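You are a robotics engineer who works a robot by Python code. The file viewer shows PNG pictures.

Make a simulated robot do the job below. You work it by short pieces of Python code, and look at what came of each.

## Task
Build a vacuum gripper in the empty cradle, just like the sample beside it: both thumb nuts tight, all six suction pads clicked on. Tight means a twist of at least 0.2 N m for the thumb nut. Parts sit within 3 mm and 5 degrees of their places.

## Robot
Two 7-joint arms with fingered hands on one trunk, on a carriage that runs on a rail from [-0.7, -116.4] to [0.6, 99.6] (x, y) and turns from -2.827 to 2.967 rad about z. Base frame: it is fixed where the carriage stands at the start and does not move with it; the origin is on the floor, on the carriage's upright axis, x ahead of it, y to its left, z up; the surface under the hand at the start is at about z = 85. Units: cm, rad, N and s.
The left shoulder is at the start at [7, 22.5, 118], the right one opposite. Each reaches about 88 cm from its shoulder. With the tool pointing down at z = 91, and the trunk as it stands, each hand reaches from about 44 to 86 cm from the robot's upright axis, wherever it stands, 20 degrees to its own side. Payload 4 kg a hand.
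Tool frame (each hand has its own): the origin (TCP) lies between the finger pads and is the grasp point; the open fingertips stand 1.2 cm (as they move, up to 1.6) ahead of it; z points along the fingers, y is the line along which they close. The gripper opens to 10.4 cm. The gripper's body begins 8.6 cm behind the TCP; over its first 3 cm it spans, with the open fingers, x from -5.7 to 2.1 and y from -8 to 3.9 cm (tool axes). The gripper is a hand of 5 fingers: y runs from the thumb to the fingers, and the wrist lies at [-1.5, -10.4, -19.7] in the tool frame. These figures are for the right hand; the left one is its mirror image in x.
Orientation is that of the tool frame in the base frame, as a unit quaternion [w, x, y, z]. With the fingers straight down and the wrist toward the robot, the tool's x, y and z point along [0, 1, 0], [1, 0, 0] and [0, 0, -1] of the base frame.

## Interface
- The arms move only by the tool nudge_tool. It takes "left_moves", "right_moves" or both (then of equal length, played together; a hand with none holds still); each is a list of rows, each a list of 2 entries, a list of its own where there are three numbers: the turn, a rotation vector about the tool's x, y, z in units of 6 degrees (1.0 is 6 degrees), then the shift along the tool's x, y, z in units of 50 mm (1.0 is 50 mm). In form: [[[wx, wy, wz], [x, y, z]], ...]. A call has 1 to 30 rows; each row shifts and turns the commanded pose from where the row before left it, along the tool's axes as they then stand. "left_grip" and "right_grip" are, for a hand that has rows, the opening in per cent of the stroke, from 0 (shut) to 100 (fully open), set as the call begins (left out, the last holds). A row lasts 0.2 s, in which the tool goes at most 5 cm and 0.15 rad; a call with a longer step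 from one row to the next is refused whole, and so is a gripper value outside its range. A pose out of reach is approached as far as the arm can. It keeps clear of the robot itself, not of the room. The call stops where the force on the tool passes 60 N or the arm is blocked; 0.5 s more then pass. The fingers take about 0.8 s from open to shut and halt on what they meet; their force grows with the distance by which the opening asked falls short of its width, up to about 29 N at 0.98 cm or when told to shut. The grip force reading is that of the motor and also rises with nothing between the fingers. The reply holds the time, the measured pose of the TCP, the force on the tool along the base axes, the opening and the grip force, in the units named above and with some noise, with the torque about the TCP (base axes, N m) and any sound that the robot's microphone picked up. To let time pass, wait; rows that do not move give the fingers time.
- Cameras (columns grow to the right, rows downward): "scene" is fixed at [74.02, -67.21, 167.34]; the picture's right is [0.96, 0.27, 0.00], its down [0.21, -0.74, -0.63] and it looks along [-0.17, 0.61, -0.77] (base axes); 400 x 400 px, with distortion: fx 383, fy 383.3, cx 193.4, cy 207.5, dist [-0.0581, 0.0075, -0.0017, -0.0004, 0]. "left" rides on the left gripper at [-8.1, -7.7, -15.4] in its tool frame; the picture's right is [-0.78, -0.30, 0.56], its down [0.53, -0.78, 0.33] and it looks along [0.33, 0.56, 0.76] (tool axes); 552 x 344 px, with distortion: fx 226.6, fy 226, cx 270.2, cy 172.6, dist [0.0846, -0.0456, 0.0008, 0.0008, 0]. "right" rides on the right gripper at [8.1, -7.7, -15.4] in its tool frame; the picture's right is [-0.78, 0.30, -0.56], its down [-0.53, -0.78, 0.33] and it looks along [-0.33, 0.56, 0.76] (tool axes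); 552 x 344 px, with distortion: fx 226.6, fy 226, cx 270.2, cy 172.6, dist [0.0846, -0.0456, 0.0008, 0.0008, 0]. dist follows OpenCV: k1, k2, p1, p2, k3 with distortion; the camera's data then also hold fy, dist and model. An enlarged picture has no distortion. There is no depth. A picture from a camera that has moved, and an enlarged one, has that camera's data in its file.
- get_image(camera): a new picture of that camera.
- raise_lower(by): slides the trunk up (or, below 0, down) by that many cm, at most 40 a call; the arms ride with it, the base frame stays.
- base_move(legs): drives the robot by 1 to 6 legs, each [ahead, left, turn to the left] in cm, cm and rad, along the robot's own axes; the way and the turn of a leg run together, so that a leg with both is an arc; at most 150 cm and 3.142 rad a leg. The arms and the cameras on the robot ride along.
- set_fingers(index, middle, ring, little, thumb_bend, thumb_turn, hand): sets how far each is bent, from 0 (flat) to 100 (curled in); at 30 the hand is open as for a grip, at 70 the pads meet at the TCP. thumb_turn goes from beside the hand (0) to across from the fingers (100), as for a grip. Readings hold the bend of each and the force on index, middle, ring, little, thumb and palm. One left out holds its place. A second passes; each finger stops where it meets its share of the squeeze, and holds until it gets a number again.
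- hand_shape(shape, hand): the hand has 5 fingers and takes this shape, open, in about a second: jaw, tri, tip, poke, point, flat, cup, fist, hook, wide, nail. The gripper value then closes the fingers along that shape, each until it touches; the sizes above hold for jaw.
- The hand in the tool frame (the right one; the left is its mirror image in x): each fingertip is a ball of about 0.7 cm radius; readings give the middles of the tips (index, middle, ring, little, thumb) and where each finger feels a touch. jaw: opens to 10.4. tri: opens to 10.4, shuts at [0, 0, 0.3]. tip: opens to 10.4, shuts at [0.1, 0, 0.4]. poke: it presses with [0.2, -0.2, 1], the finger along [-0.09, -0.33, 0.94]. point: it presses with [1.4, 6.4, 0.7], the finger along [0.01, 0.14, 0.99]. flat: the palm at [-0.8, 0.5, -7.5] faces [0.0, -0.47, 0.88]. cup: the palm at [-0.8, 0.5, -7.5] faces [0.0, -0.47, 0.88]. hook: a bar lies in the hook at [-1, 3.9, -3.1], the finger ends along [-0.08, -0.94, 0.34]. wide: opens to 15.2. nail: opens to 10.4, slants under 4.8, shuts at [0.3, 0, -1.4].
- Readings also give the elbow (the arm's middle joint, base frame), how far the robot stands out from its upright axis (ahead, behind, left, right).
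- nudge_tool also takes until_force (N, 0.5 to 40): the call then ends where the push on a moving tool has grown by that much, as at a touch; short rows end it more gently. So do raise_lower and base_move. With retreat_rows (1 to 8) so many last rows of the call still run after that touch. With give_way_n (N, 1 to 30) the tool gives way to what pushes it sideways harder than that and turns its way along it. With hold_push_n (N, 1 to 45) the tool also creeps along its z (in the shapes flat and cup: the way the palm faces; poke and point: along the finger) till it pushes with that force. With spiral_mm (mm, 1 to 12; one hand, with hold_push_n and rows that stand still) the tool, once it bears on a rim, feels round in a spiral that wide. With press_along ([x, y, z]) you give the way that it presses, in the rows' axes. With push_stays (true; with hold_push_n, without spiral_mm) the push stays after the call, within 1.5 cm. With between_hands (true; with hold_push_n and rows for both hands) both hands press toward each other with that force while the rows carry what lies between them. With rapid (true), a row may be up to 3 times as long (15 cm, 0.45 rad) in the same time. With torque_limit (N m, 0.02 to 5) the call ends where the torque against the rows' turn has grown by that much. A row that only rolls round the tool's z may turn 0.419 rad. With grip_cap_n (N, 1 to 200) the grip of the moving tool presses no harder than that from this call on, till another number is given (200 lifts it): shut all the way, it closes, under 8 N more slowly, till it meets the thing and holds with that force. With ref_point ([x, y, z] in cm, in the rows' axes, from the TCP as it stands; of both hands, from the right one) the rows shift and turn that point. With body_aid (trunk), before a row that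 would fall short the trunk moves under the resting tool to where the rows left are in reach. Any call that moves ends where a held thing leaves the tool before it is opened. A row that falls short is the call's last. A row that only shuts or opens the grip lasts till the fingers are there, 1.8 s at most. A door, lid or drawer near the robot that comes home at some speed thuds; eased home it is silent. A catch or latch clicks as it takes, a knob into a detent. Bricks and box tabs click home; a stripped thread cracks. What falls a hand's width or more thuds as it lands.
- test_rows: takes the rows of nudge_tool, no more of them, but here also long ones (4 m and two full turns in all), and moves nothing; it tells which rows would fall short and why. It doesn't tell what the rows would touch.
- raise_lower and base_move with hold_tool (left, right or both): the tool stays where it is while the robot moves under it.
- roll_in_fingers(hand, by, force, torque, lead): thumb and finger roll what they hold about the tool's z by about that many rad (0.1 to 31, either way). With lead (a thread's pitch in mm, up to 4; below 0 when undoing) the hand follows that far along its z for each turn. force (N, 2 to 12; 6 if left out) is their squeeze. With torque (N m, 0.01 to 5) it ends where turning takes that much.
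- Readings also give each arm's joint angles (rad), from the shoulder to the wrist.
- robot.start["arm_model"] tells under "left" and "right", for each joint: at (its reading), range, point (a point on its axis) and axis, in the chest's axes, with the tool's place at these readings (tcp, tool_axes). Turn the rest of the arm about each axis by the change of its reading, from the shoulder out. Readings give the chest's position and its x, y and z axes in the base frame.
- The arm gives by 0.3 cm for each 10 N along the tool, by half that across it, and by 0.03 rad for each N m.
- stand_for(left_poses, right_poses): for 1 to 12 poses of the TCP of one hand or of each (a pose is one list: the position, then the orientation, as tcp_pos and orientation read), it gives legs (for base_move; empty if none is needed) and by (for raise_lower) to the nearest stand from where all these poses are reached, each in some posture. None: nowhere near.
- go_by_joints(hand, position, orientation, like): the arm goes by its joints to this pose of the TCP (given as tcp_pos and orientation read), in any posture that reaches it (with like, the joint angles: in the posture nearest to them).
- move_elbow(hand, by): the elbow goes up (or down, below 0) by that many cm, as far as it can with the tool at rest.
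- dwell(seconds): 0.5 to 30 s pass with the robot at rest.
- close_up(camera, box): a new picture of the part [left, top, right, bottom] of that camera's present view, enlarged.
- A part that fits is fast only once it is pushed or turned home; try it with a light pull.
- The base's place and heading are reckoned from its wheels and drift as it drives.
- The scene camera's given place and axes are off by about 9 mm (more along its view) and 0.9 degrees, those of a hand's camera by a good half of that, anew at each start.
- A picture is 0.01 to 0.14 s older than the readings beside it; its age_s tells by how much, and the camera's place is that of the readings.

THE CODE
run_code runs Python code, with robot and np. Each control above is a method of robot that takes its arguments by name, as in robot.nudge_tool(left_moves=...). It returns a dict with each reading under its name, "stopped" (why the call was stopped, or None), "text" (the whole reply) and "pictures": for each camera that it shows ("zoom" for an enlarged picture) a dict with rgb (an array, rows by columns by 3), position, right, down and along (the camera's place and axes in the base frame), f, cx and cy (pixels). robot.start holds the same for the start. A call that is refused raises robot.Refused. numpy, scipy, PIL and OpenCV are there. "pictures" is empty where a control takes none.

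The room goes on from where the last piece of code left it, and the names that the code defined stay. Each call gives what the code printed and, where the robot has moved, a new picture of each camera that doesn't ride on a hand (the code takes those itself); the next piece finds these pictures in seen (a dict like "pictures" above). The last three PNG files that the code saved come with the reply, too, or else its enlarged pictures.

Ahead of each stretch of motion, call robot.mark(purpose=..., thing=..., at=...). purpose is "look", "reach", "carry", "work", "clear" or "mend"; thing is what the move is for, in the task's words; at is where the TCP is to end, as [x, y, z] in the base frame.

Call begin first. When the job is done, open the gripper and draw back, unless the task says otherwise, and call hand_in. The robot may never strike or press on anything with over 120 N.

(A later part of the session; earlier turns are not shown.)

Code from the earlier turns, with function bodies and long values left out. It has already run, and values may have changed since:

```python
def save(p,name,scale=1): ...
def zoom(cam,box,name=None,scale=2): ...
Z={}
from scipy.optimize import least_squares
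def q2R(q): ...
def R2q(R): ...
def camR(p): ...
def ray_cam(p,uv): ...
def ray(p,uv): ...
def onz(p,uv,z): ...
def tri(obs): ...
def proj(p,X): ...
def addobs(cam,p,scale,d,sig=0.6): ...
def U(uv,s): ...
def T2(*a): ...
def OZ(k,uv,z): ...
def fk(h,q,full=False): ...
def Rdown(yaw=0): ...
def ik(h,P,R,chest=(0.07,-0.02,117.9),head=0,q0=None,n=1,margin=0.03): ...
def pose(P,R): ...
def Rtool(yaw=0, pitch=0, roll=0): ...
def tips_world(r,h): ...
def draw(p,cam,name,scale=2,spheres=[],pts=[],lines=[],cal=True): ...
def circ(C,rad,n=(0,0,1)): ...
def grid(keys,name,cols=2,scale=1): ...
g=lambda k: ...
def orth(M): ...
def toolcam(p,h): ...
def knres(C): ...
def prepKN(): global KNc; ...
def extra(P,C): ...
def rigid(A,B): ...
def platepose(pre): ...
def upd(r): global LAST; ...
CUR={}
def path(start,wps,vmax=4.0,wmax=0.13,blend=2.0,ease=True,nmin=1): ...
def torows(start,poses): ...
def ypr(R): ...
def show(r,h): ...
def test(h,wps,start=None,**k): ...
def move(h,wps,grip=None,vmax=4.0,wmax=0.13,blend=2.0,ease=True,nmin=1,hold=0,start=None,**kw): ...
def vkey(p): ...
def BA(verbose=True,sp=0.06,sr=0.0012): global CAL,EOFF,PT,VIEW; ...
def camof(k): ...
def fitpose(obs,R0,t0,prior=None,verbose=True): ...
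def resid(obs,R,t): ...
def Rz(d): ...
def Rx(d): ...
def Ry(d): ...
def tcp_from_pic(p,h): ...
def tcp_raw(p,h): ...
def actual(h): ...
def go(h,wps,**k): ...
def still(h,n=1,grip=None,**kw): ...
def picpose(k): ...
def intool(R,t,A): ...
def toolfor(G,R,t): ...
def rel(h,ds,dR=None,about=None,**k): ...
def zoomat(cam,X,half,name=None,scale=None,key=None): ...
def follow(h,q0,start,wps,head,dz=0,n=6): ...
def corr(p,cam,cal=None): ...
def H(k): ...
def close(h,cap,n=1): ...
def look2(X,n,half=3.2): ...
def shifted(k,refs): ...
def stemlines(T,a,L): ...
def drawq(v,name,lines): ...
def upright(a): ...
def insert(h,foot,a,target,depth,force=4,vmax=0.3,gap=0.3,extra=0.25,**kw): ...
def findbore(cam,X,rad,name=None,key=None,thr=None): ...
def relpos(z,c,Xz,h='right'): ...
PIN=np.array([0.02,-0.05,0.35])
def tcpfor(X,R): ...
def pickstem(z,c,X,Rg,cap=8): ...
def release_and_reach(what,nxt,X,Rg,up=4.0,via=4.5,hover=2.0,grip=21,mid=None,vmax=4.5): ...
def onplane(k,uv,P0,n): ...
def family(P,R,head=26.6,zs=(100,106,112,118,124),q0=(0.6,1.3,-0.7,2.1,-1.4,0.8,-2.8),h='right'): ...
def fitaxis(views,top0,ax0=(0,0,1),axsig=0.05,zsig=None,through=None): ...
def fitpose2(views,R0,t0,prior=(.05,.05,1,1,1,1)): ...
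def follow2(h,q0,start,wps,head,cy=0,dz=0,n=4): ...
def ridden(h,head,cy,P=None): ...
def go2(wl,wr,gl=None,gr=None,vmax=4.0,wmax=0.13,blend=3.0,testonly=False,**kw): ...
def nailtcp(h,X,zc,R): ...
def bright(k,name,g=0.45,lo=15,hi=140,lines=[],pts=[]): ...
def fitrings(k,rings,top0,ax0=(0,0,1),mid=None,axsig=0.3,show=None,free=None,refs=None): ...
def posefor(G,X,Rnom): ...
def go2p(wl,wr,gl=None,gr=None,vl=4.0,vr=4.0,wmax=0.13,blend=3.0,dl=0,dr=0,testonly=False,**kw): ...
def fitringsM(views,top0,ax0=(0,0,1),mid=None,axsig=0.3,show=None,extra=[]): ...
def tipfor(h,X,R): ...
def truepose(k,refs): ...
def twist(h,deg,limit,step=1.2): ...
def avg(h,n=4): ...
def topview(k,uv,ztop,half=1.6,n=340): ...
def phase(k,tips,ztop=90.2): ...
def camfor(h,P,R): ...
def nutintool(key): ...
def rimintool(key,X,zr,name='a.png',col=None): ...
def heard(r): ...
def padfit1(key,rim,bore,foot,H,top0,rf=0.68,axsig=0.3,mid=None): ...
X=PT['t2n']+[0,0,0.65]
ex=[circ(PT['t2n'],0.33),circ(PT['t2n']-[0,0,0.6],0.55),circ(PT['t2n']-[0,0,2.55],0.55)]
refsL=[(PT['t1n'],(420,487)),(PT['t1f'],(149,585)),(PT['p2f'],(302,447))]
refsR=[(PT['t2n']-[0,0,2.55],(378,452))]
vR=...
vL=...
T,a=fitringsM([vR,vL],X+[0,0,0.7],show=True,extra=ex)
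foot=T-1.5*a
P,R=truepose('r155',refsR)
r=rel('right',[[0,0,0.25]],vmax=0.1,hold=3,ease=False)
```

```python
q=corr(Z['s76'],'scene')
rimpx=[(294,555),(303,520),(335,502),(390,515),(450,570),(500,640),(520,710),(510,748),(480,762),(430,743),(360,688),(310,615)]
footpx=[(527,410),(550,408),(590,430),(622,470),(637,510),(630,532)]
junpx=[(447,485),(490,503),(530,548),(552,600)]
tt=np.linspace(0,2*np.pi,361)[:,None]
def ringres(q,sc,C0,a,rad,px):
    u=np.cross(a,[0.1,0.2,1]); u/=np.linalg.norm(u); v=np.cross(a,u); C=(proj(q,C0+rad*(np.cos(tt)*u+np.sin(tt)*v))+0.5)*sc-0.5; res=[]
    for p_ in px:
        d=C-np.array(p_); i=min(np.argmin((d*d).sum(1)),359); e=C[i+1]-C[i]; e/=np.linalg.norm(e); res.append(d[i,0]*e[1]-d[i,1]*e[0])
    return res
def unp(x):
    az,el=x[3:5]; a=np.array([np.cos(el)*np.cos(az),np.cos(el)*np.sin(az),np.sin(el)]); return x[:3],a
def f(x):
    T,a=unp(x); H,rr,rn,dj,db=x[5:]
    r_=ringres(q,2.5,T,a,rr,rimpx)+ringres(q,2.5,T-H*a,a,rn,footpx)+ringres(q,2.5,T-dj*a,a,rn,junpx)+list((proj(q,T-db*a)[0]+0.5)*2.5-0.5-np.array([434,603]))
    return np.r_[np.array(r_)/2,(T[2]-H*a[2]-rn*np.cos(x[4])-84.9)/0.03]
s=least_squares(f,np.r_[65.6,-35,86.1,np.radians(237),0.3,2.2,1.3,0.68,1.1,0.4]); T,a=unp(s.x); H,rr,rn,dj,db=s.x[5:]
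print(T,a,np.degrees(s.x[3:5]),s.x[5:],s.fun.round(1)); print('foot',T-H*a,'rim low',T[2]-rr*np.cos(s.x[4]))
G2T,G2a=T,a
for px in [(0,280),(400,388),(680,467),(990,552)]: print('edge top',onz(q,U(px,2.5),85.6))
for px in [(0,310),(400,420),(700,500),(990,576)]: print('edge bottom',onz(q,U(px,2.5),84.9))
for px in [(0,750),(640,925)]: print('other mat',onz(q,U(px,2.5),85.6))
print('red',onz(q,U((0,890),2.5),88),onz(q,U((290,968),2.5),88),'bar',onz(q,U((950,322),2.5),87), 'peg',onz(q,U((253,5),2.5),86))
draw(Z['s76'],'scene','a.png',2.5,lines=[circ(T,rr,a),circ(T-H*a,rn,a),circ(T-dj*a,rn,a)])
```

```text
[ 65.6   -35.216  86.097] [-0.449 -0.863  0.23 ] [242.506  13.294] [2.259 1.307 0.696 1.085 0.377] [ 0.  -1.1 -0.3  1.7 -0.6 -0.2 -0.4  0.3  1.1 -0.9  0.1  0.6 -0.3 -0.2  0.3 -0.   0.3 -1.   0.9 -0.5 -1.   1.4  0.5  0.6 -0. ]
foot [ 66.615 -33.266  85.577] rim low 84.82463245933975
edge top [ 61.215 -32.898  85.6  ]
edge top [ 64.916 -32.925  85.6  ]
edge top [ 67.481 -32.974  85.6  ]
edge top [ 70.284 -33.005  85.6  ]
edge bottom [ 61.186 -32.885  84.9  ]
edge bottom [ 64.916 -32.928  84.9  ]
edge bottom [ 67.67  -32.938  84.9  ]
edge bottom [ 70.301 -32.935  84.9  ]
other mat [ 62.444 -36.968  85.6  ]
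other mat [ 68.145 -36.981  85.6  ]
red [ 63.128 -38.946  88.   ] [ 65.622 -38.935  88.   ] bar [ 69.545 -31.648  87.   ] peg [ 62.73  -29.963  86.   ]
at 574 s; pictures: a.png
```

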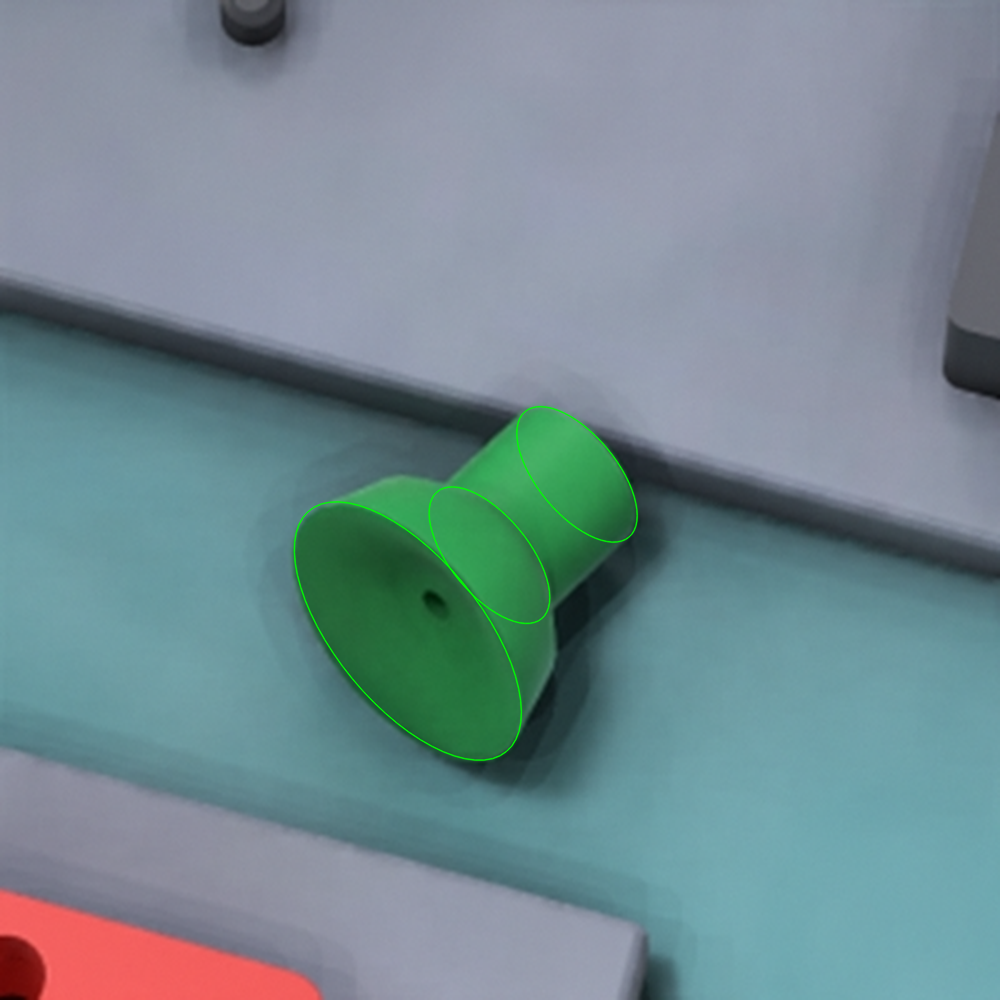

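```python
q0=np.array(LAST['right_joint angles']); ch=np.array(LAST['chest position']); hd=LAST['robot x, y, heading'][2]; print(ch,hd,q0)
eg,qg=ik('right',np.array([65.76,-34.9,86.4]),Rtool(-27.5,0,5),chest=ch,head=hd,q0=q0); print('pick',round(eg,2),qg.round(2))
for nm in ['t3n','t1f']:
  for roll in [-72,-55]:
    for yaw in [30,45,60,75,90,105,120]:
        R_=Rtool(yaw,0,roll); P_=tipfor('right',PT[nm]+[0,0,1.3],R_)
        e,q_=ik('right',P_,R_,chest=ch,head=hd,q0=q0,n=1)
        pts=np.array(fk('right',q_,True)[2])@Rz(hd).T+ch
        print(nm,roll,yaw,'e %.1f'%e,q_.round(2),'elbow',pts[3].round(0),'wrist',pts[5].round(0))
```

```text
[ -0.01  -8.05 118.08] 0.244 [ 1.562  0.379 -1.854  2.157 -2.503  1.037 -1.78 ]
pick 0.0 [ 1.62  1.17 -2.    1.78 -2.35  1.06 -1.45]
t3n -72 30 e 5.0 [ 1.83 -0.37 -2.14  1.77 -1.98  1.98 -1.81] elbow [ 37. -16. 125.] wrist [ 28.   7. 105.]
t3n -72 45 e 3.0 [ 1.82 -0.37 -2.15  1.91 -2.18  1.98 -1.85] elbow [ 37. -16. 125.] wrist [ 24.   4. 104.]
t3n -72 60 e 1.0 [ 1.81 -0.37 -2.2   2.06 -2.39  1.98 -1.88] elbow [ 38. -17. 124.] wrist [ 21.   1. 103.]
t3n -72 75 e 0.0 [ 1.79 -0.3  -2.27  2.22 -2.68  1.96 -1.95] elbow [ 39. -19. 124.] wrist [ 20.  -4. 102.]
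t3n -72 90 e 0.3 [ 1.99 -0.37 -2.43  2.35 -2.83  1.77 -1.78] elbow [ 36. -17. 129.] wrist [ 20. -10. 102.]
t3n -72 105 e 5.7 [ 2.17 -0.37 -2.37  2.42 -2.83  1.57 -1.79] elbow [ 34. -17. 134.] wrist [ 21. -10. 106.]
t3n -72 120 e 9.7 [ 1.66  0.54 -1.89  2.44 -2.83  0.91 -2.97] elbow [ 37. -46. 120.] wrist [ 29. -16. 112.]
t3n -55 30 e 0.0 [ 1.8  -0.35 -2.04  1.79 -1.97  1.98 -1.66] elbow [ 38. -17. 124.] wrist [ 27.   8. 107.]
t3n -55 45 e 0.0 [ 1.75 -0.26 -2.02  1.98 -2.22  1.97 -1.78] elbow [ 39. -20. 123.] wrist [ 24.   4. 107.]
t3n -55 60 e 0.0 [ 1.79 -0.19 -2.06  2.15 -2.4   1.85 -1.86] elbow [ 39. -22. 124.] wrist [ 23.  -1. 107.]
t3n -55 75 e 0.0 [ 1.81 -0.08 -2.12  2.29 -2.64  1.72 -1.97] elbow [ 40. -26. 125.] wrist [ 22.  -6. 107.]
t3n -55 90 e 0.0 [ 2.01 -0.09 -2.3   2.39 -2.83  1.44 -1.86] elbow [ 38. -26. 131.] wrist [ 23. -11. 107.]
t3n -55 105 e 3.3 [ 1.34  0.51 -1.68  2.42 -2.83  1.21 -2.97] elbow [ 37. -45. 111.] wrist [ 28. -15. 110.]
t3n -55 120 e 2.7 [ 1.56  0.62 -1.89  2.4  -2.83  0.79 -2.97] elbow [ 36. -48. 117.] wrist [ 30. -18. 110.]
t1f -72 30 e 6.5 [ 1.65 -0.37 -2.04  1.49 -2.27  1.98 -2.11] elbow [ 38. -16. 120.] wrist [ 33.  12. 105.]
t1f -72 45 e 3.2 [ 1.61 -0.37 -2.04  1.6  -2.48  1.98 -2.2 ] elbow [ 38. -16. 118.] wrist [ 29.  11. 103.]
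t1f -72 60 e 0.0 [ 1.62 -0.37 -2.09  1.74 -2.61  1.95 -2.21] elbow [ 38. -16. 119.] wrist [ 25.   8. 102.]
t1f -72 75 e 0.0 [ 1.72 -0.3  -2.17  1.94 -2.74  1.79 -2.17] elbow [ 39. -19. 122.] wrist [ 25.   2. 102.]
t1f -72 90 e 0.0 [ 1.95 -0.35 -2.35  2.08 -2.83  1.55 -1.95] elbow [ 37. -17. 128.] wrist [ 26.  -3. 102.]
t1f -72 105 e 4.9 [ 2.15 -0.37 -2.36  2.15 -2.83  1.33 -1.89] elbow [ 34. -17. 134.] wrist [ 26.  -4. 105.]
t1f -72 120 e 8.4 [ 1.63  0.35 -1.87  2.17 -2.83  0.83 -2.97] elbow [ 40. -40. 119.] wrist [ 34. -10. 111.]
t1f -55 30 e 1.5 [ 1.63 -0.37 -1.93  1.48 -2.23  1.98 -1.97] elbow [ 38. -16. 119.] wrist [ 32.  13. 108.]
t1f -55 45 e 0.0 [ 1.71 -0.36 -1.99  1.64 -2.28  1.85 -1.99] elbow [ 38. -17. 122.] wrist [ 29.  11. 107.]
t1f -55 60 e 0.0 [ 1.77 -0.28 -2.03  1.84 -2.41  1.7  -2.03] elbow [ 39. -19. 124.] wrist [ 28.   6. 107.]
t1f -55 75 e 0.0 [ 1.77 -0.15 -2.05  2.   -2.61  1.56 -2.12] elbow [ 40. -23. 124.] wrist [ 27.   1. 107.]
t1f -55 90 e 0.0 [ 1.85 -0.06 -2.14  2.11 -2.78  1.32 -2.15] elbow [ 40. -27. 126.] wrist [ 29.  -4. 107.]
t1f -55 105 e 2.1 [ 1.5   0.28 -1.81  2.15 -2.83  1.11 -2.8 ] elbow [ 40. -38. 115.] wrist [ 32.  -7. 109.]
t1f -55 120 e 1.2 [ 1.51  0.41 -1.85  2.15 -2.83  0.74 -2.97] elbow [ 39. -42. 116.] wrist [ 35. -11. 108.]
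at 574 s; pictures: none, as the robot has not moved
```

```python
P,R=actual('right')
robot.mark(purpose='clear',thing='second orange suction pad on its stem',at=[float(P[0]),float(P[1]),float(P[2]+6)])
r=still('right',1,grip=31)
RgG=Rtool(10); G=tipfor('right',(62.8,-12.25,87.45),RgG)
P,R=actual('right')
robot.mark(purpose='reach',thing='standing green suction pad',at=[float(v) for v in G+[0,0,2.0]])
wps=[(P+[0,0,7],R),(G+[0,0,8],RgG),(G+[0,0,2.0],RgG)]
t=test('right',wps,start=(P,R),vmax=4.5,wmax=0.14); print(t[:200])
if t.startswith('every') and np.linalg.norm(r['right_mean force'])<1.5:
    r=go('right',wps,vmax=4.5,wmax=0.14,blend=2.0,hold=1)
    print(r['right_fingertips'],r['right_joint angles'])
    rimintool('r159',(62.8,-12.25,87.85),87.85)
    z=zoomat('left',(41,9,91),6,'c.png',key='l160')
```

```text
right t 575.7 stop None pos [39.15, 9.41, 91.12] ypr [56.8 -7.   0.8] F [-0.3, 0.4, -0.9] T [0.01, 0.01, -0.02] w 3.48 gf 0.1 ff [0.0, 0.1, 0.0, 0.0, 0.0, 0.0]
   tips [[0.01, 2.31, 0.4], [-0.92, -0.4, -5.03], [-2.54, -0.63, -5.66], [-3.8, -0.72, -6.29], [0.02, -2.42, 0.22]] touch None mean [-0.01, 0.01, -0.72]
every row is in reach
right fingertips at the last pose, as now bent (base frame): [[65.2, -11.7, 89.5], [62.7, -13.1, 94.9], [62.8, -14.7, 95.6], [62.9, -15.9, 96.2], [60.6, -12.5, 89.7]]
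right t 578.7 stop None pos [62.98, -12.1, 89.77] ypr [9.8 0.2 0.1] F [-0.5, -0.5, -0.7] T [-0.01, -0.02, 0.01] w 3.48 gf 0.2 ff [0.0, 0.0, 0.0, 0.0, 0.1, 0.1]
   rows 14 err [ 0.13  0.16 -0.03] [ 0.06  0.25 -0.18]
[[0.01, 2.31, 0.4], [-0.83, -0.32, -4.72], [-2.46, -0.72, -5.47], [-3.67, -0.76, -6.21], [0.02, -2.42, 0.22]] [1.609, 0.794, -1.883, 1.822, -2.274, 1.065, -1.778]
pinch centre z 89.37 rim z 87.85
at 579 s; pictures: scene, a.png, c.png
```

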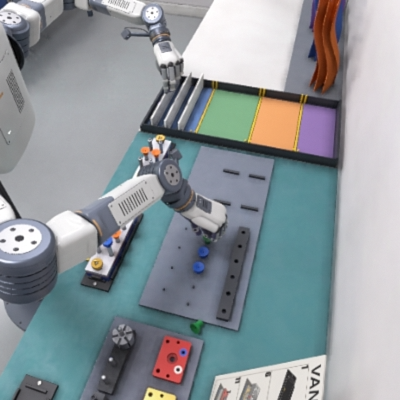

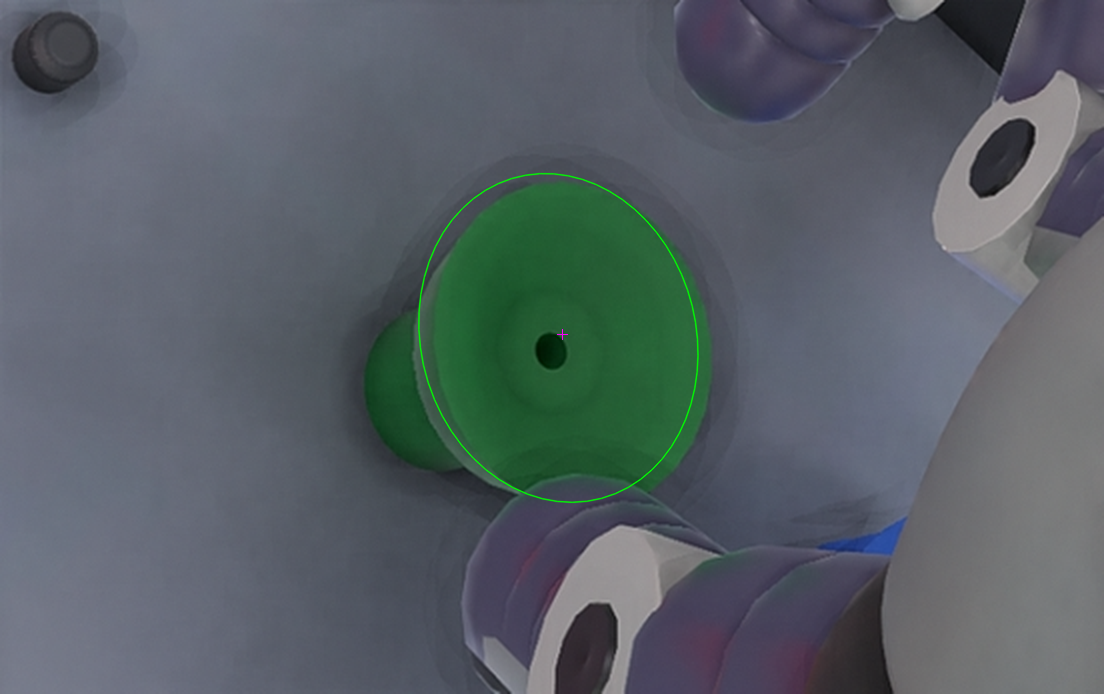

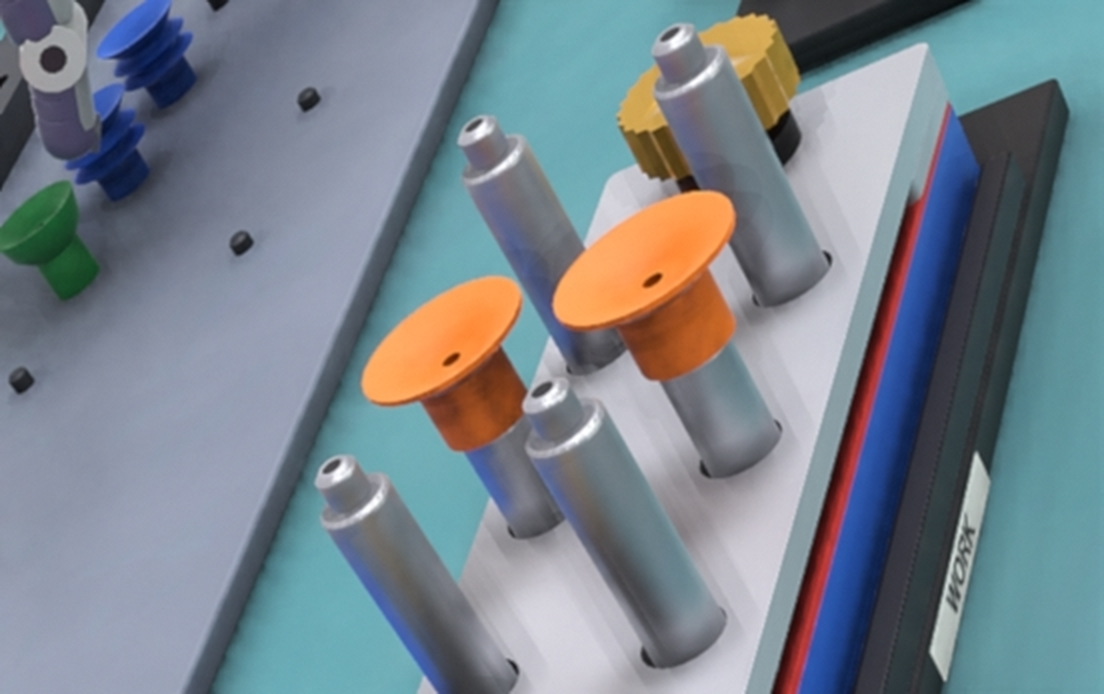

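```python
z=Z['r159']; A=actual('right')
c1=relpos(z,U((576,343),2),87.85); c2=relpos(z,U((551,351),2),87.47); pc=A[0]+A[1]@PIN
print(c1,c2,pc)
d=np.r_[0.5*(c1+c2)[:2],87.45]-pc
robot.mark(purpose='reach',thing='standing green suction pad',at=[float(v) for v in A[0]+d])
r=rel('right',[d*[1,1,0.35],d],vmax=0.6,until_force=3,blend=0.3)
A=actual('right'); print(A[0]+A[1]@PIN, r.get('right_touch'))
if not r['stopped']:
    r=close('right',10)
z=zoomat('right',CUR['right'][0],3,'a.png',key='r161')
z=zoomat('left',(62.8,-12.25,87.5),4,'b.png',key='l162')
```

```text
[ 62.984 -12.304  87.838] [ 62.983 -12.301  87.458] [ 62.956 -12.157  89.377]
right t 580.1 stop None pos [62.99, -12.31, 87.97] ypr [ 9.8  0.1 -0.1] F [0.9, -0.3, -0.4] T [-0.01, 0.0, -0.02] w 3.48 gf 0.3 ff [0.0, 0.0, 0.0, 0.0, 0.0, 0.0]
   rows 5 err [-0.05  0.    0.17] [-0.16 -0.07 -0.09]
[ 62.852 -12.397  87.606] None
right t 581.7 stop None pos [62.98, -12.27, 87.96] ypr [ 9.8  0.1 -0.1] F [-0.6, 0.4, -0.1] T [-0.01, 0.03, -0.01] w 2.02 gf 9.9 ff [8.5, 0.1, 0.0, 0.0, 8.4, 0.1]
   tips [[-0.04, 1.4, 0.42], [-0.9, -0.31, -5.2], [-2.53, -0.74, -6.01], [-3.54, -0.77, -6.7], [0.05, -1.81, 0.2]] touch [[0.03, 0.97, 0.2], None, None, None, [-0.02, -1.2, 0.05]] mean [0.05, -0.01, 0.03]
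at 582 s; pictures: scene, a.png, b.png
```

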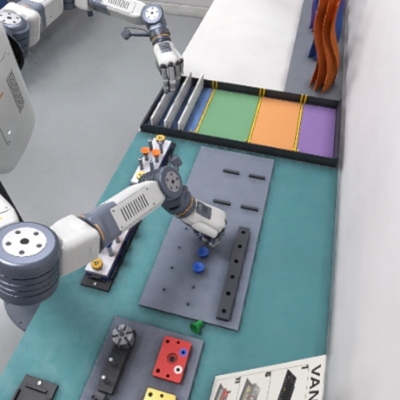

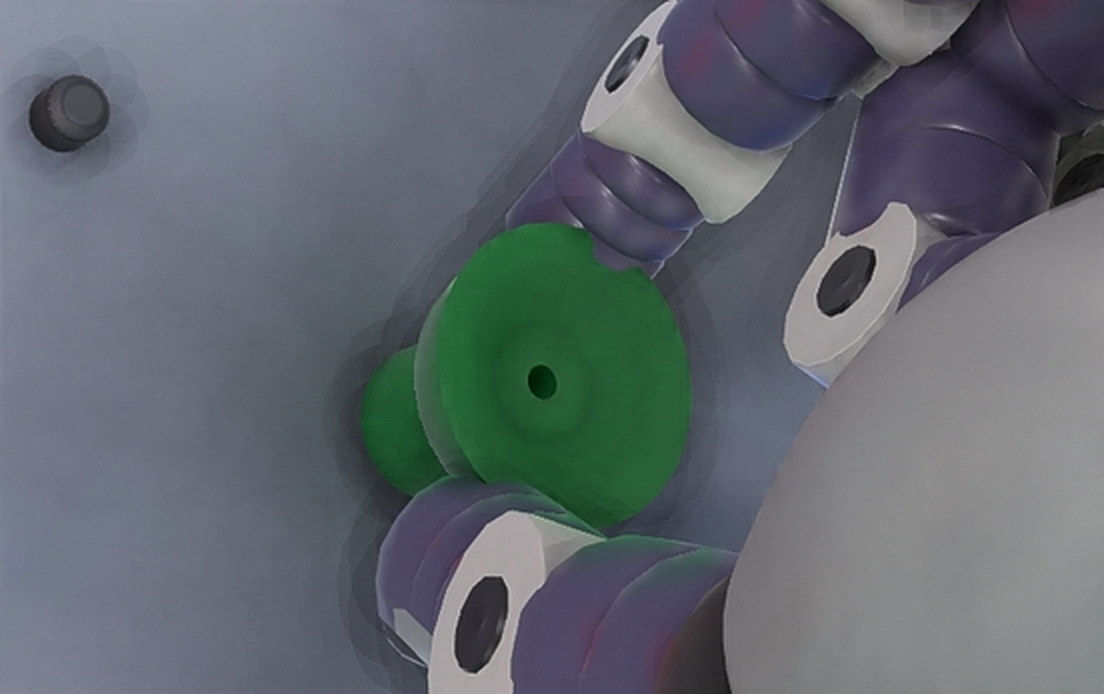

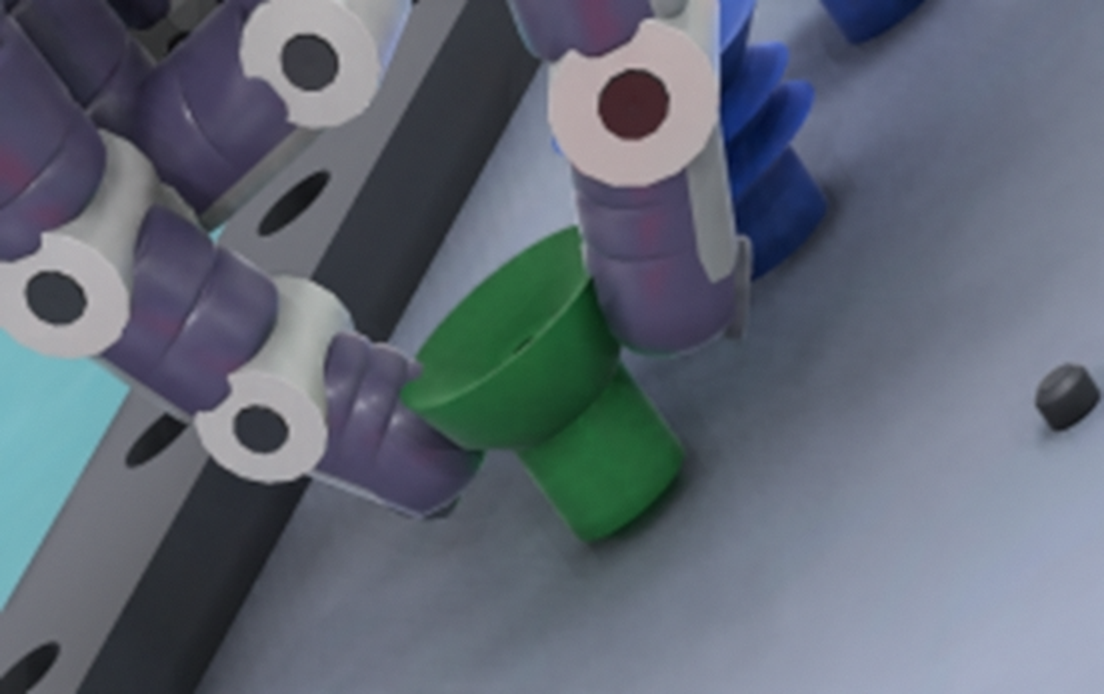

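```python
def padfit(key,rim,bore,foot,H,db,top0,refs=[],more=[],rf=0.69,rr=1.31,axsig=0.3,mid=None,show=True,extra=[]):
    rings=[(rr,0,rim)]+([(0,db,[bore])] if bore else [])+([(rf,H,foot)] if foot else [])
    T,a=fitringsM([(key,refs,rings,1.5)]+more,np.array(top0,float),axsig=axsig,show=show,mid=mid,extra=extra)
    P,R=truepose(key,refs) if refs else picpose(key); print('tool: top',R.T@(T-P),'foot',R.T@(T-H*a-P),'axis',R.T@a)
    return T,a,(R.T@(T-H*a-P),R.T@a)
P,R=picpose('r161')
T,a,GG1=padfit('r161',[(441,335),(450,285),(475,250),(515,229),(555,222),(650,275),(678,320),(691,385),(688,440),(665,490),(620,526),(448,410),(475,470)],(542,382),[(361,425),(367,385),(390,358),(368,460),(395,488)],2.26,0.38,(62.9,-12.3,88),mid=(P+R@np.array([0.0,-0.12,0.15]),0.35,np.array([0.04,0.04,1.0])))
```

```text
top [ 62.781 -12.349  88.242] axis [ 0.029 -0.007  1.   ] tilt 1.7 res [-1.2  1.6  0.9 -1.7 -0.2  1.1  1.6 -0.6  0.  -0.3  0.1 -0.9  0.6  1.2  0.4 -0.2 -0.  -0.2  1.6 -0.6  0.9  2.3  0.1 -0.1 -0. ]
tool: top [ 0.081 -0.059 -0.291] foot [ 0.108 -0.116  1.969] axis [-0.012  0.025 -1.   ]
at 582 s; pictures: a.png
```

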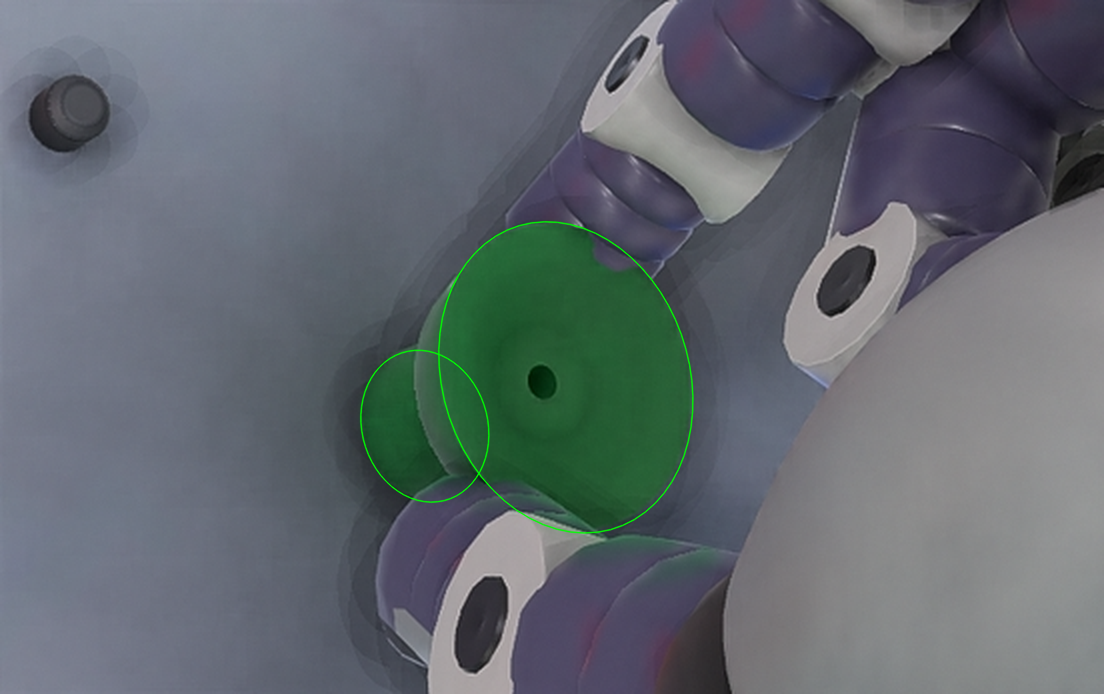

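```python
GG1=(np.array([0.04,-0.09,2.03]),GG1[1])
X=PT['t1f']+[0,0,0.6]
Pp,Rp=posefor(GG1,X,Rtool(57)); Pp=Pp-np.array([0.08,0.12,0]); print(Pp,ypr(Rp))
P,R=actual('right')
robot.mark(purpose='carry',thing='green suction pad onto the far long stem of the +y row',at=[float(v) for v in Pp-[0,0,1.2]])
wps=[(P+[0,0,5],R),(0.5*(P+Pp)+[0,0,7],Rtool(34)),(Pp+[0,0,4],Rp),(Pp,Rp)]
t=test('right',wps,start=(P,R),vmax=3.5,wmax=0.12); print(t[:300])
if t.startswith('every'):
    r=go('right',wps,vmax=3.5,wmax=0.12,blend=2.0,hold=1)
    print(r['right_fingertips'],r['right_touch'],r['right_joint angles'])
    z=zoomat('right',X+[0,0,0.5],3.5,'a.png',key='r163')
    z=zoomat('left',X+[0,-1,0],4.5,'b.png',key='l164')
```

```text
[42.22  13.154 95.732] [57.008 -1.433 -0.672]
every row is in reach
right fingertips at the last pose, as now bent (base frame): [[43.0, 14.4, 95.3], [42.7, 12.4, 100.9], [43.8, 11.2, 101.7], [44.7, 10.5, 102.3], [41.3, 11.7, 95.4]]
right t 585.2 stop None pos [42.26, 13.21, 95.68] ypr [57.1 -1.8 -0.7] F [0.0, -0.3, -0.4] T [0.0, -0.03, -0.04] w 2.01 gf 9.7 ff [8.2, 0.0, 0.0, 0.0, 8.1, 0.0]
   rows 16 err [ 0.04  0.06 -0.05] [ 0.27 -0.18  0.12]
[[-0.04, 1.4, 0.42], [-0.77, -0.2, -5.7], [-2.54, -0.41, -6.6], [-3.68, -0.52, -7.06], [0.04, -1.67, 0.23]] [[0.04, 1.0, 0.18], None, None, None, [-0.02, -1.15, 0.09]] [1.679, 0.269, -1.775, 1.955, -2.171, 1.025, -1.983]
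at 585 s; pictures: scene, a.png, b.png
```

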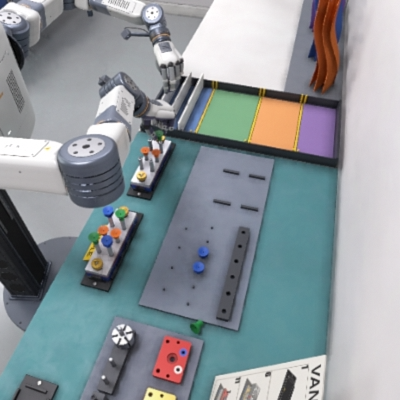

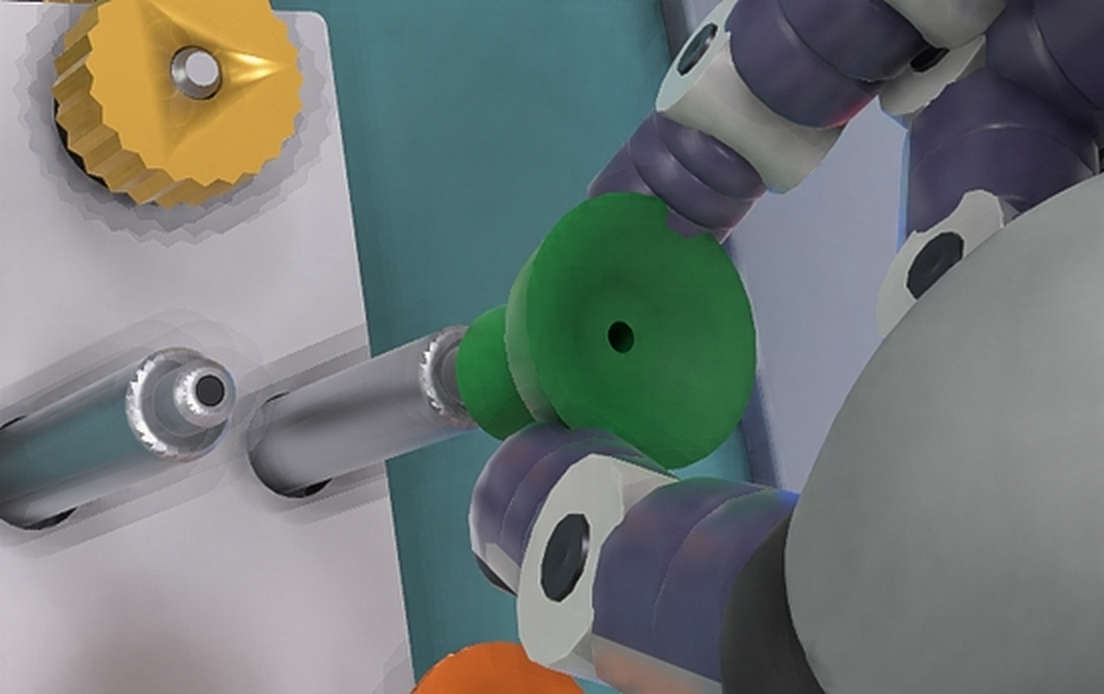

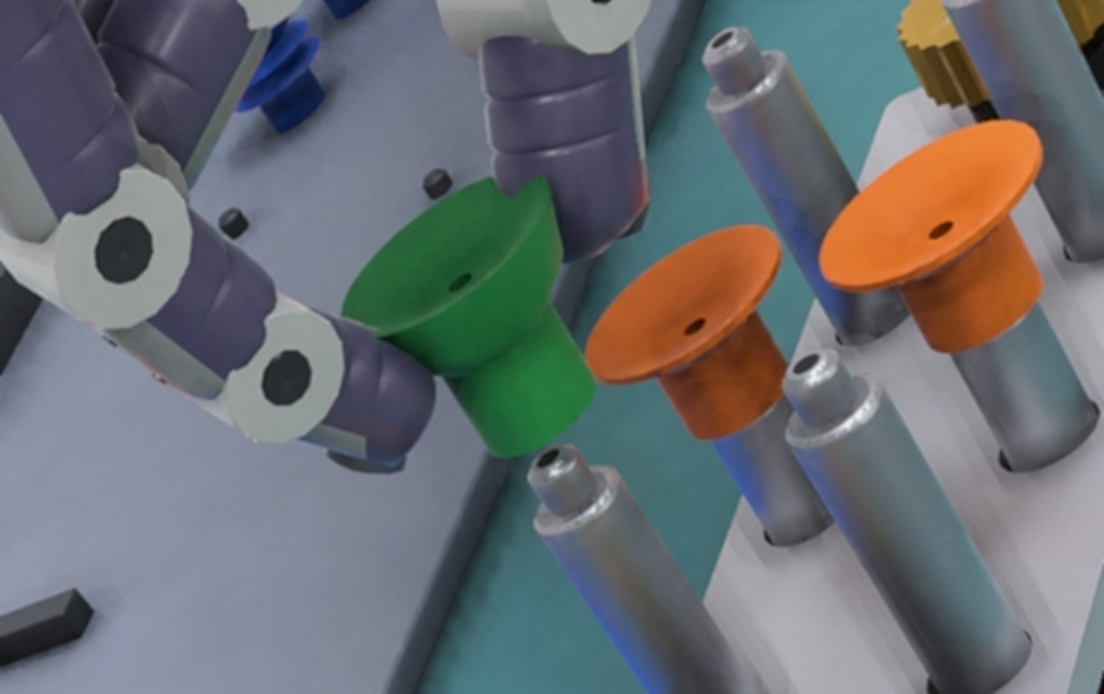

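```python
def stemrings(nm,L): return [circ(PT[nm],0.3),circ(PT[nm]-[0,0,0.6],0.55),circ(PT[nm]-[0,0,L],0.55)]
refsL=[(PT['t1f'],(548,459)),(PT['t1n'],(806,363)),(PT['t3f'],(723,39))]
refsR=[(PT['t1n'],(209,390)),(PT['t1f']-[0,0,0.6],(465,377))]
vL=('l164',refsL,[(1.31,0,[(342,312),(355,280),(390,238),(440,200),(490,179),(547,180),(550,200),(520,255),(470,298),(420,322),(380,330)]),(0,0.38,[(460,282)]),(0.69,2.26,[(595,385),(585,410),(555,438),(520,455),(495,454)])],1.5)
T,a,GG1=padfit('r163',[(526,300),(535,250),(560,212),(600,194),(635,192),(725,245),(747,290),(756,350),(750,400),(725,445),(680,468),(533,365),(558,415)],(621,337),[(456,372),(462,340),(482,315),(465,410),(490,435)],2.26,0.38,X+[0,0,2.26],refs=refsR,more=[vL],extra=stemrings('t1f',4.55)+stemrings('t1n',4.55))
foot=T-2.26*a; print('foot',foot,foot-PT['t1f'])
```

```text
r163 shift [ 0.021 -0.149  0.005]
   l164 shift [-0.12  -0.183 -0.077]
top [42.108 13.043 95.855] axis [-0.026 -0.013  1.   ] tilt 1.7 res [-2.1  0.5  2.3  0.3  0.3  3.2  2.1  0.8  1.8  2.3 -0.8 -1.7 -1.7 -0.8  0.   0.8  0.1 -0.3  2.2  1.3 -1.9 -0.6  0.6  0.6 -1.6  0.4  1.3  3.2  2.3
 -1.4 -5.5 -1.1  0.1  0.8  2.1  2.2  1.7 -0.4  0.1  0.1]
   r163 shift [ 0.021 -0.149  0.005]
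tool: top [ 0.031  0.017 -0.136] foot [0.026 0.004 2.124] axis [ 0.002  0.006 -1.   ]
foot [42.167 13.072 93.596] [-0.098 -0.178  0.496]
at 585 s; pictures: a.png, b.png
```

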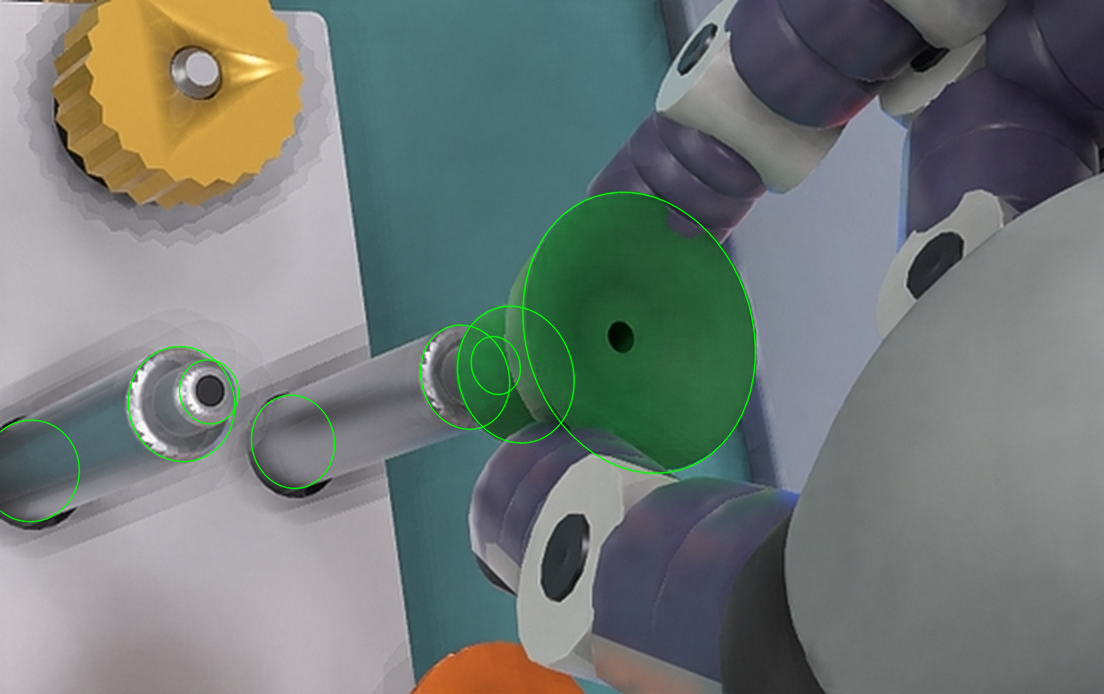

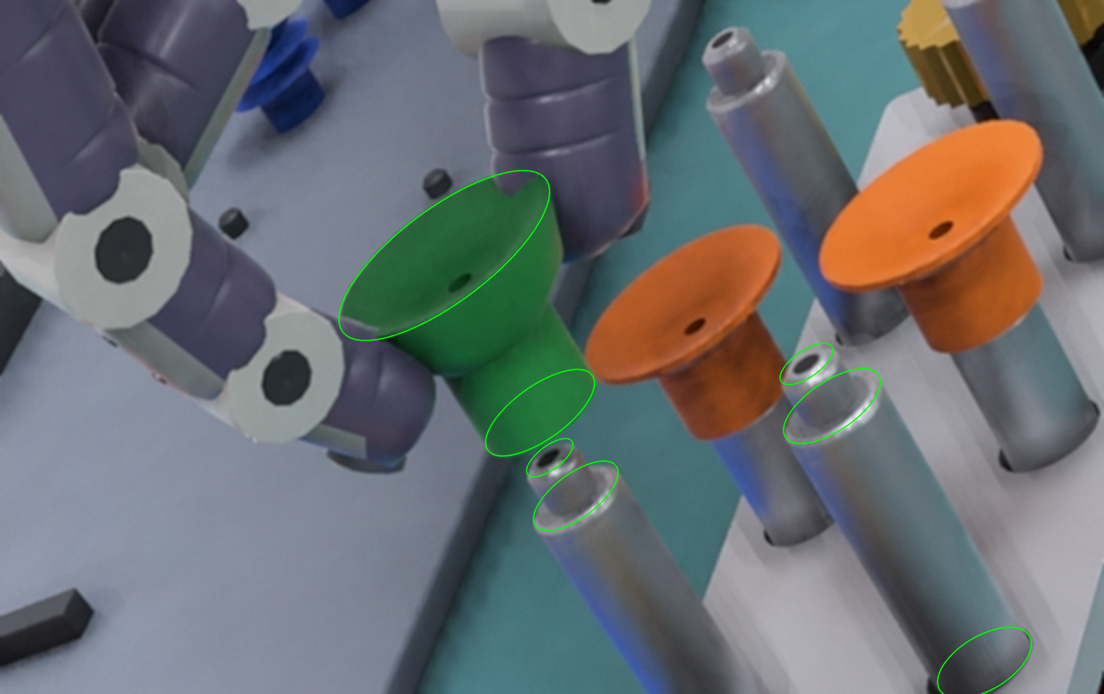

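```python
robot.mark(purpose='work',thing='green suction pad: press it onto its stem',at=[float(v) for v in CUR['right'][0]+PT['t1f']-foot-[0,0,0.6]])
r=insert('right',foot,a,PT['t1f'],0.6,force=5,vmax=0.2,gap=0.3,extra=0.35)
print(heard(r),r['right_fingertips'])
z=zoomat('right',X+[0,0,0.5],3.5,'a.png',key='r165')
z=zoomat('left',X+[0,-1,0],4.5,'b.png',key='l166')
```

```text
right t 587.9 stop stopped in row 9 (right hand): the force on the tool changed by as much as was asked; the commanded pose now lies on the row's line, as far along as the tool got pos [42.44, 13.49, 94.54] ypr [57.  -0.2  0.2] F [-0.1, 0.3, -0.2] T [0.01, 0.0, -0.01] w 1.98 gf 10.3 ff [8.6, 0.0, 0.0, 0.0, 8.6, 0.0]
   left to the seat -0.09 touch [[0.0, 1.0, 0.2], None, None, None, [0.07, -1.2, 0.15]] ['heard: snap']
['heard: snap'] [[0.0, 1.44, 0.28], [-0.77, -0.2, -5.7], [-2.54, -0.41, -6.6], [-3.68, -0.52, -7.06], [0.04, -1.67, 0.23]]
at 588 s; pictures: scene, a.png, b.png
```

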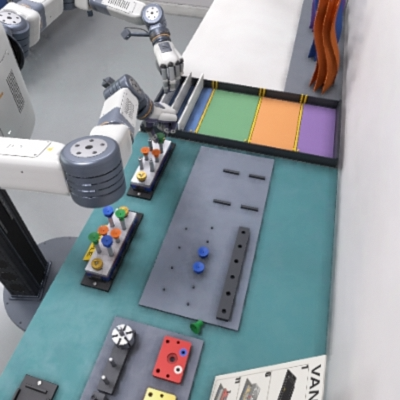

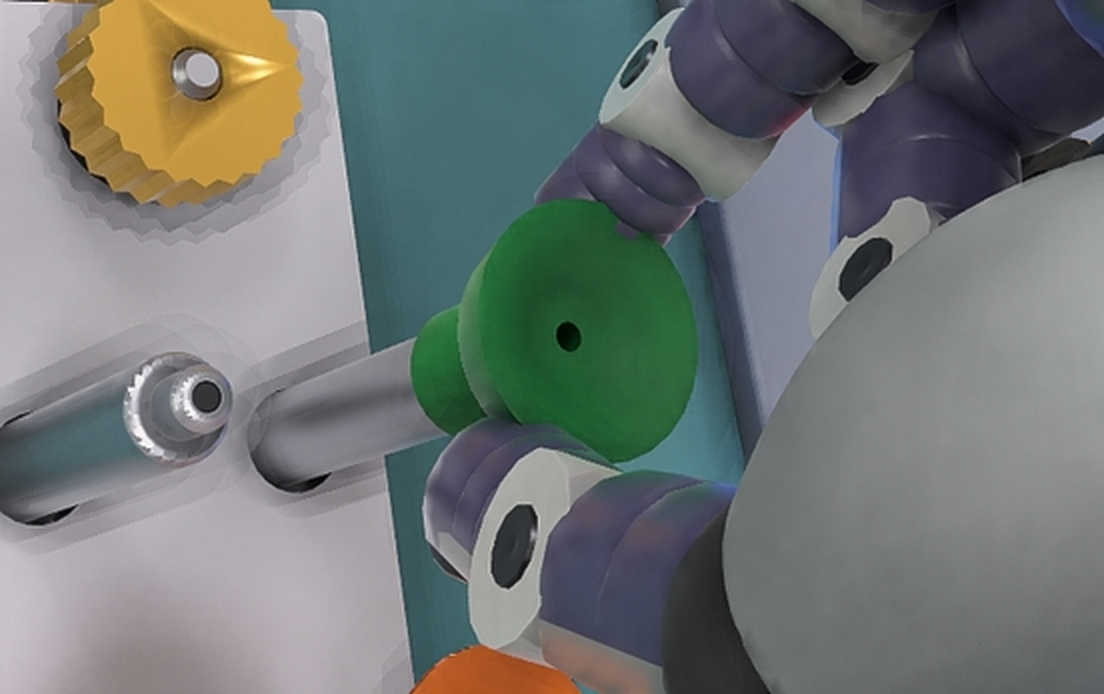

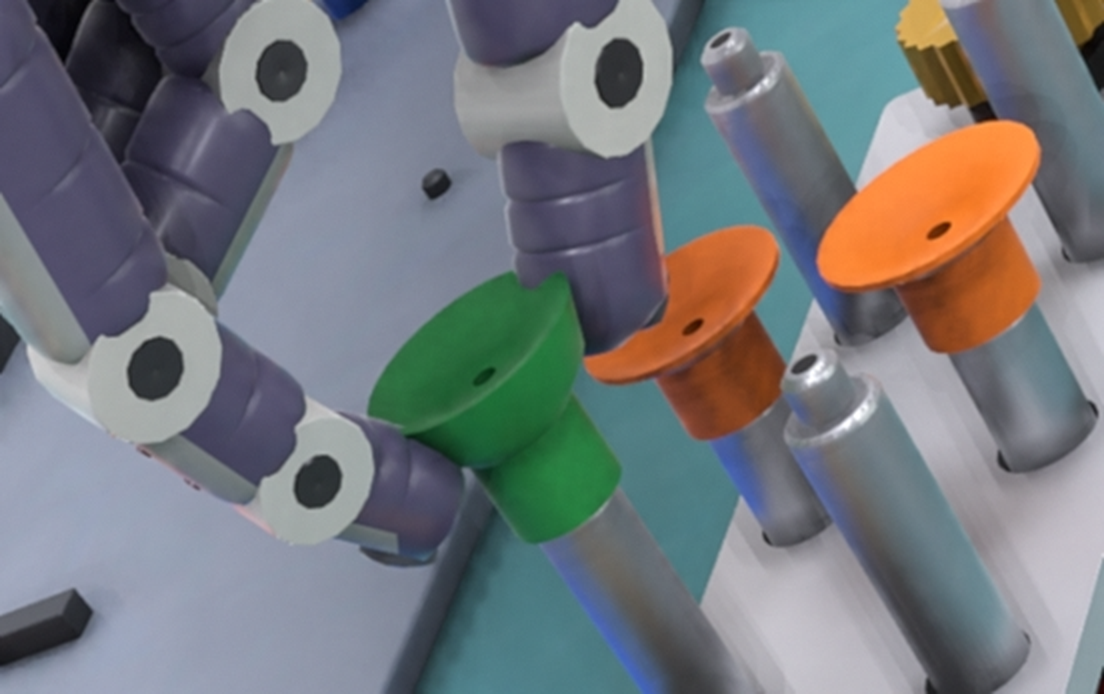

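```python
robot.mark(purpose='work',thing='green suction pad: light pull to check it',at=[float(v) for v in CUR['right'][0]+[0,0,0.2]])
r=rel('right',[[0,0,0.2]],vmax=0.1,hold=3,ease=False)
print(r['right_mean force'],heard(r))
z=zoomat('left',X+[0,-1,0],4.5,'b.png',key='l167')
if r['right_mean force'][2]<-0.9:
    P,R=actual('right')
    robot.mark(purpose='clear',thing='green suction pad on its stem',at=[float(P[0]),float(P[1]),float(P[2]+4)])
    r=still('right',1,grip=32)
    G=tipfor('right',(62.85,-16.8,87.3),RgG)
    P,R=actual('right')
    robot.mark(purpose='reach',thing='first blue suction pad',at=[float(v) for v in G+[0,0,2.0]])
    wps=[(P+[0,0,4.5],R),(G+[-2,2,8],RgG),(G+[0,0,5],RgG),(G+[0,0,2.0],RgG)]
    t=test('right',wps,start=(P,R),vmax=4.5,wmax=0.14); print(t[:200])
    if t.startswith('every'):
        r=go('right',wps,vmax=4.5,wmax=0.14,blend=2.0,hold=1)
        print(r['right_fingertips'],r['right_joint angles'])
        rimintool('r168',(62.85,-16.7,87.8),87.8)
        z=zoomat('left',(41,9,92),6,'c.png',key='l169')
```

```text
right t 588.9 stop None pos [42.49, 13.47, 94.59] ypr [57.  -0.2  0.2] F [-0.5, 0.1, -2.3] T [0.0, -0.01, 0.01] w 1.95 gf 9.9 ff [8.4, 0.1, 0.0, 0.0, 8.9, 0.0]
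   rows 5 err [ 0.11  0.05 -0.12] [ 0.03  0.04 -0.03]
[-0.95, -0.31, -1.57] []
right t 590.3 stop None pos [42.43, 13.39, 94.8] ypr [57.  -0.2  0.2] F [0.0, -0.5, 1.0] T [-0.02, -0.05, 0.0] w 3.6 gf 0.2 ff [0.0, 0.1, 0.1, 0.0, 0.1, 0.0]
   tips [[0.05, 2.34, 0.42], [-0.84, -0.43, -4.79], [-2.49, -0.54, -5.7], [-3.62, -0.76, -6.2], [-0.02, -2.46, 0.24]] touch None mean [-0.25, -0.21, -0.7]
every row is in reach
right fingertips at the last pose, as now bent (base frame): [[65.4, -16.3, 89.3], [62.8, -17.7, 94.5], [62.9, -19.4, 95.4], [62.9, -20.5, 95.9], [60.7, -17.2, 89.4]]
right t 593.5 stop None pos [62.88, -16.79, 89.54] ypr [10.1 -0.   0.3] F [-0.1, 0.0, -0.2] T [-0.01, 0.02, -0.02] w 3.6 gf 0.0 ff [0.1, 0.1, 0.0, 0.0, 0.0, 0.1]
   rows 14 err [-0.02  0.02 -0.11] [0.32 0.03 0.14]
[[0.05, 2.34, 0.42], [-0.98, -0.38, -4.65], [-2.46, -0.68, -5.53], [-3.64, -0.88, -6.17], [-0.02, -2.46, 0.24]] [1.604, 0.925, -1.892, 1.869, -2.29, 1.011, -1.841]
pinch centre z 89.23 rim z 87.8
at 594 s; pictures: scene, b.png, a.png, c.png
```

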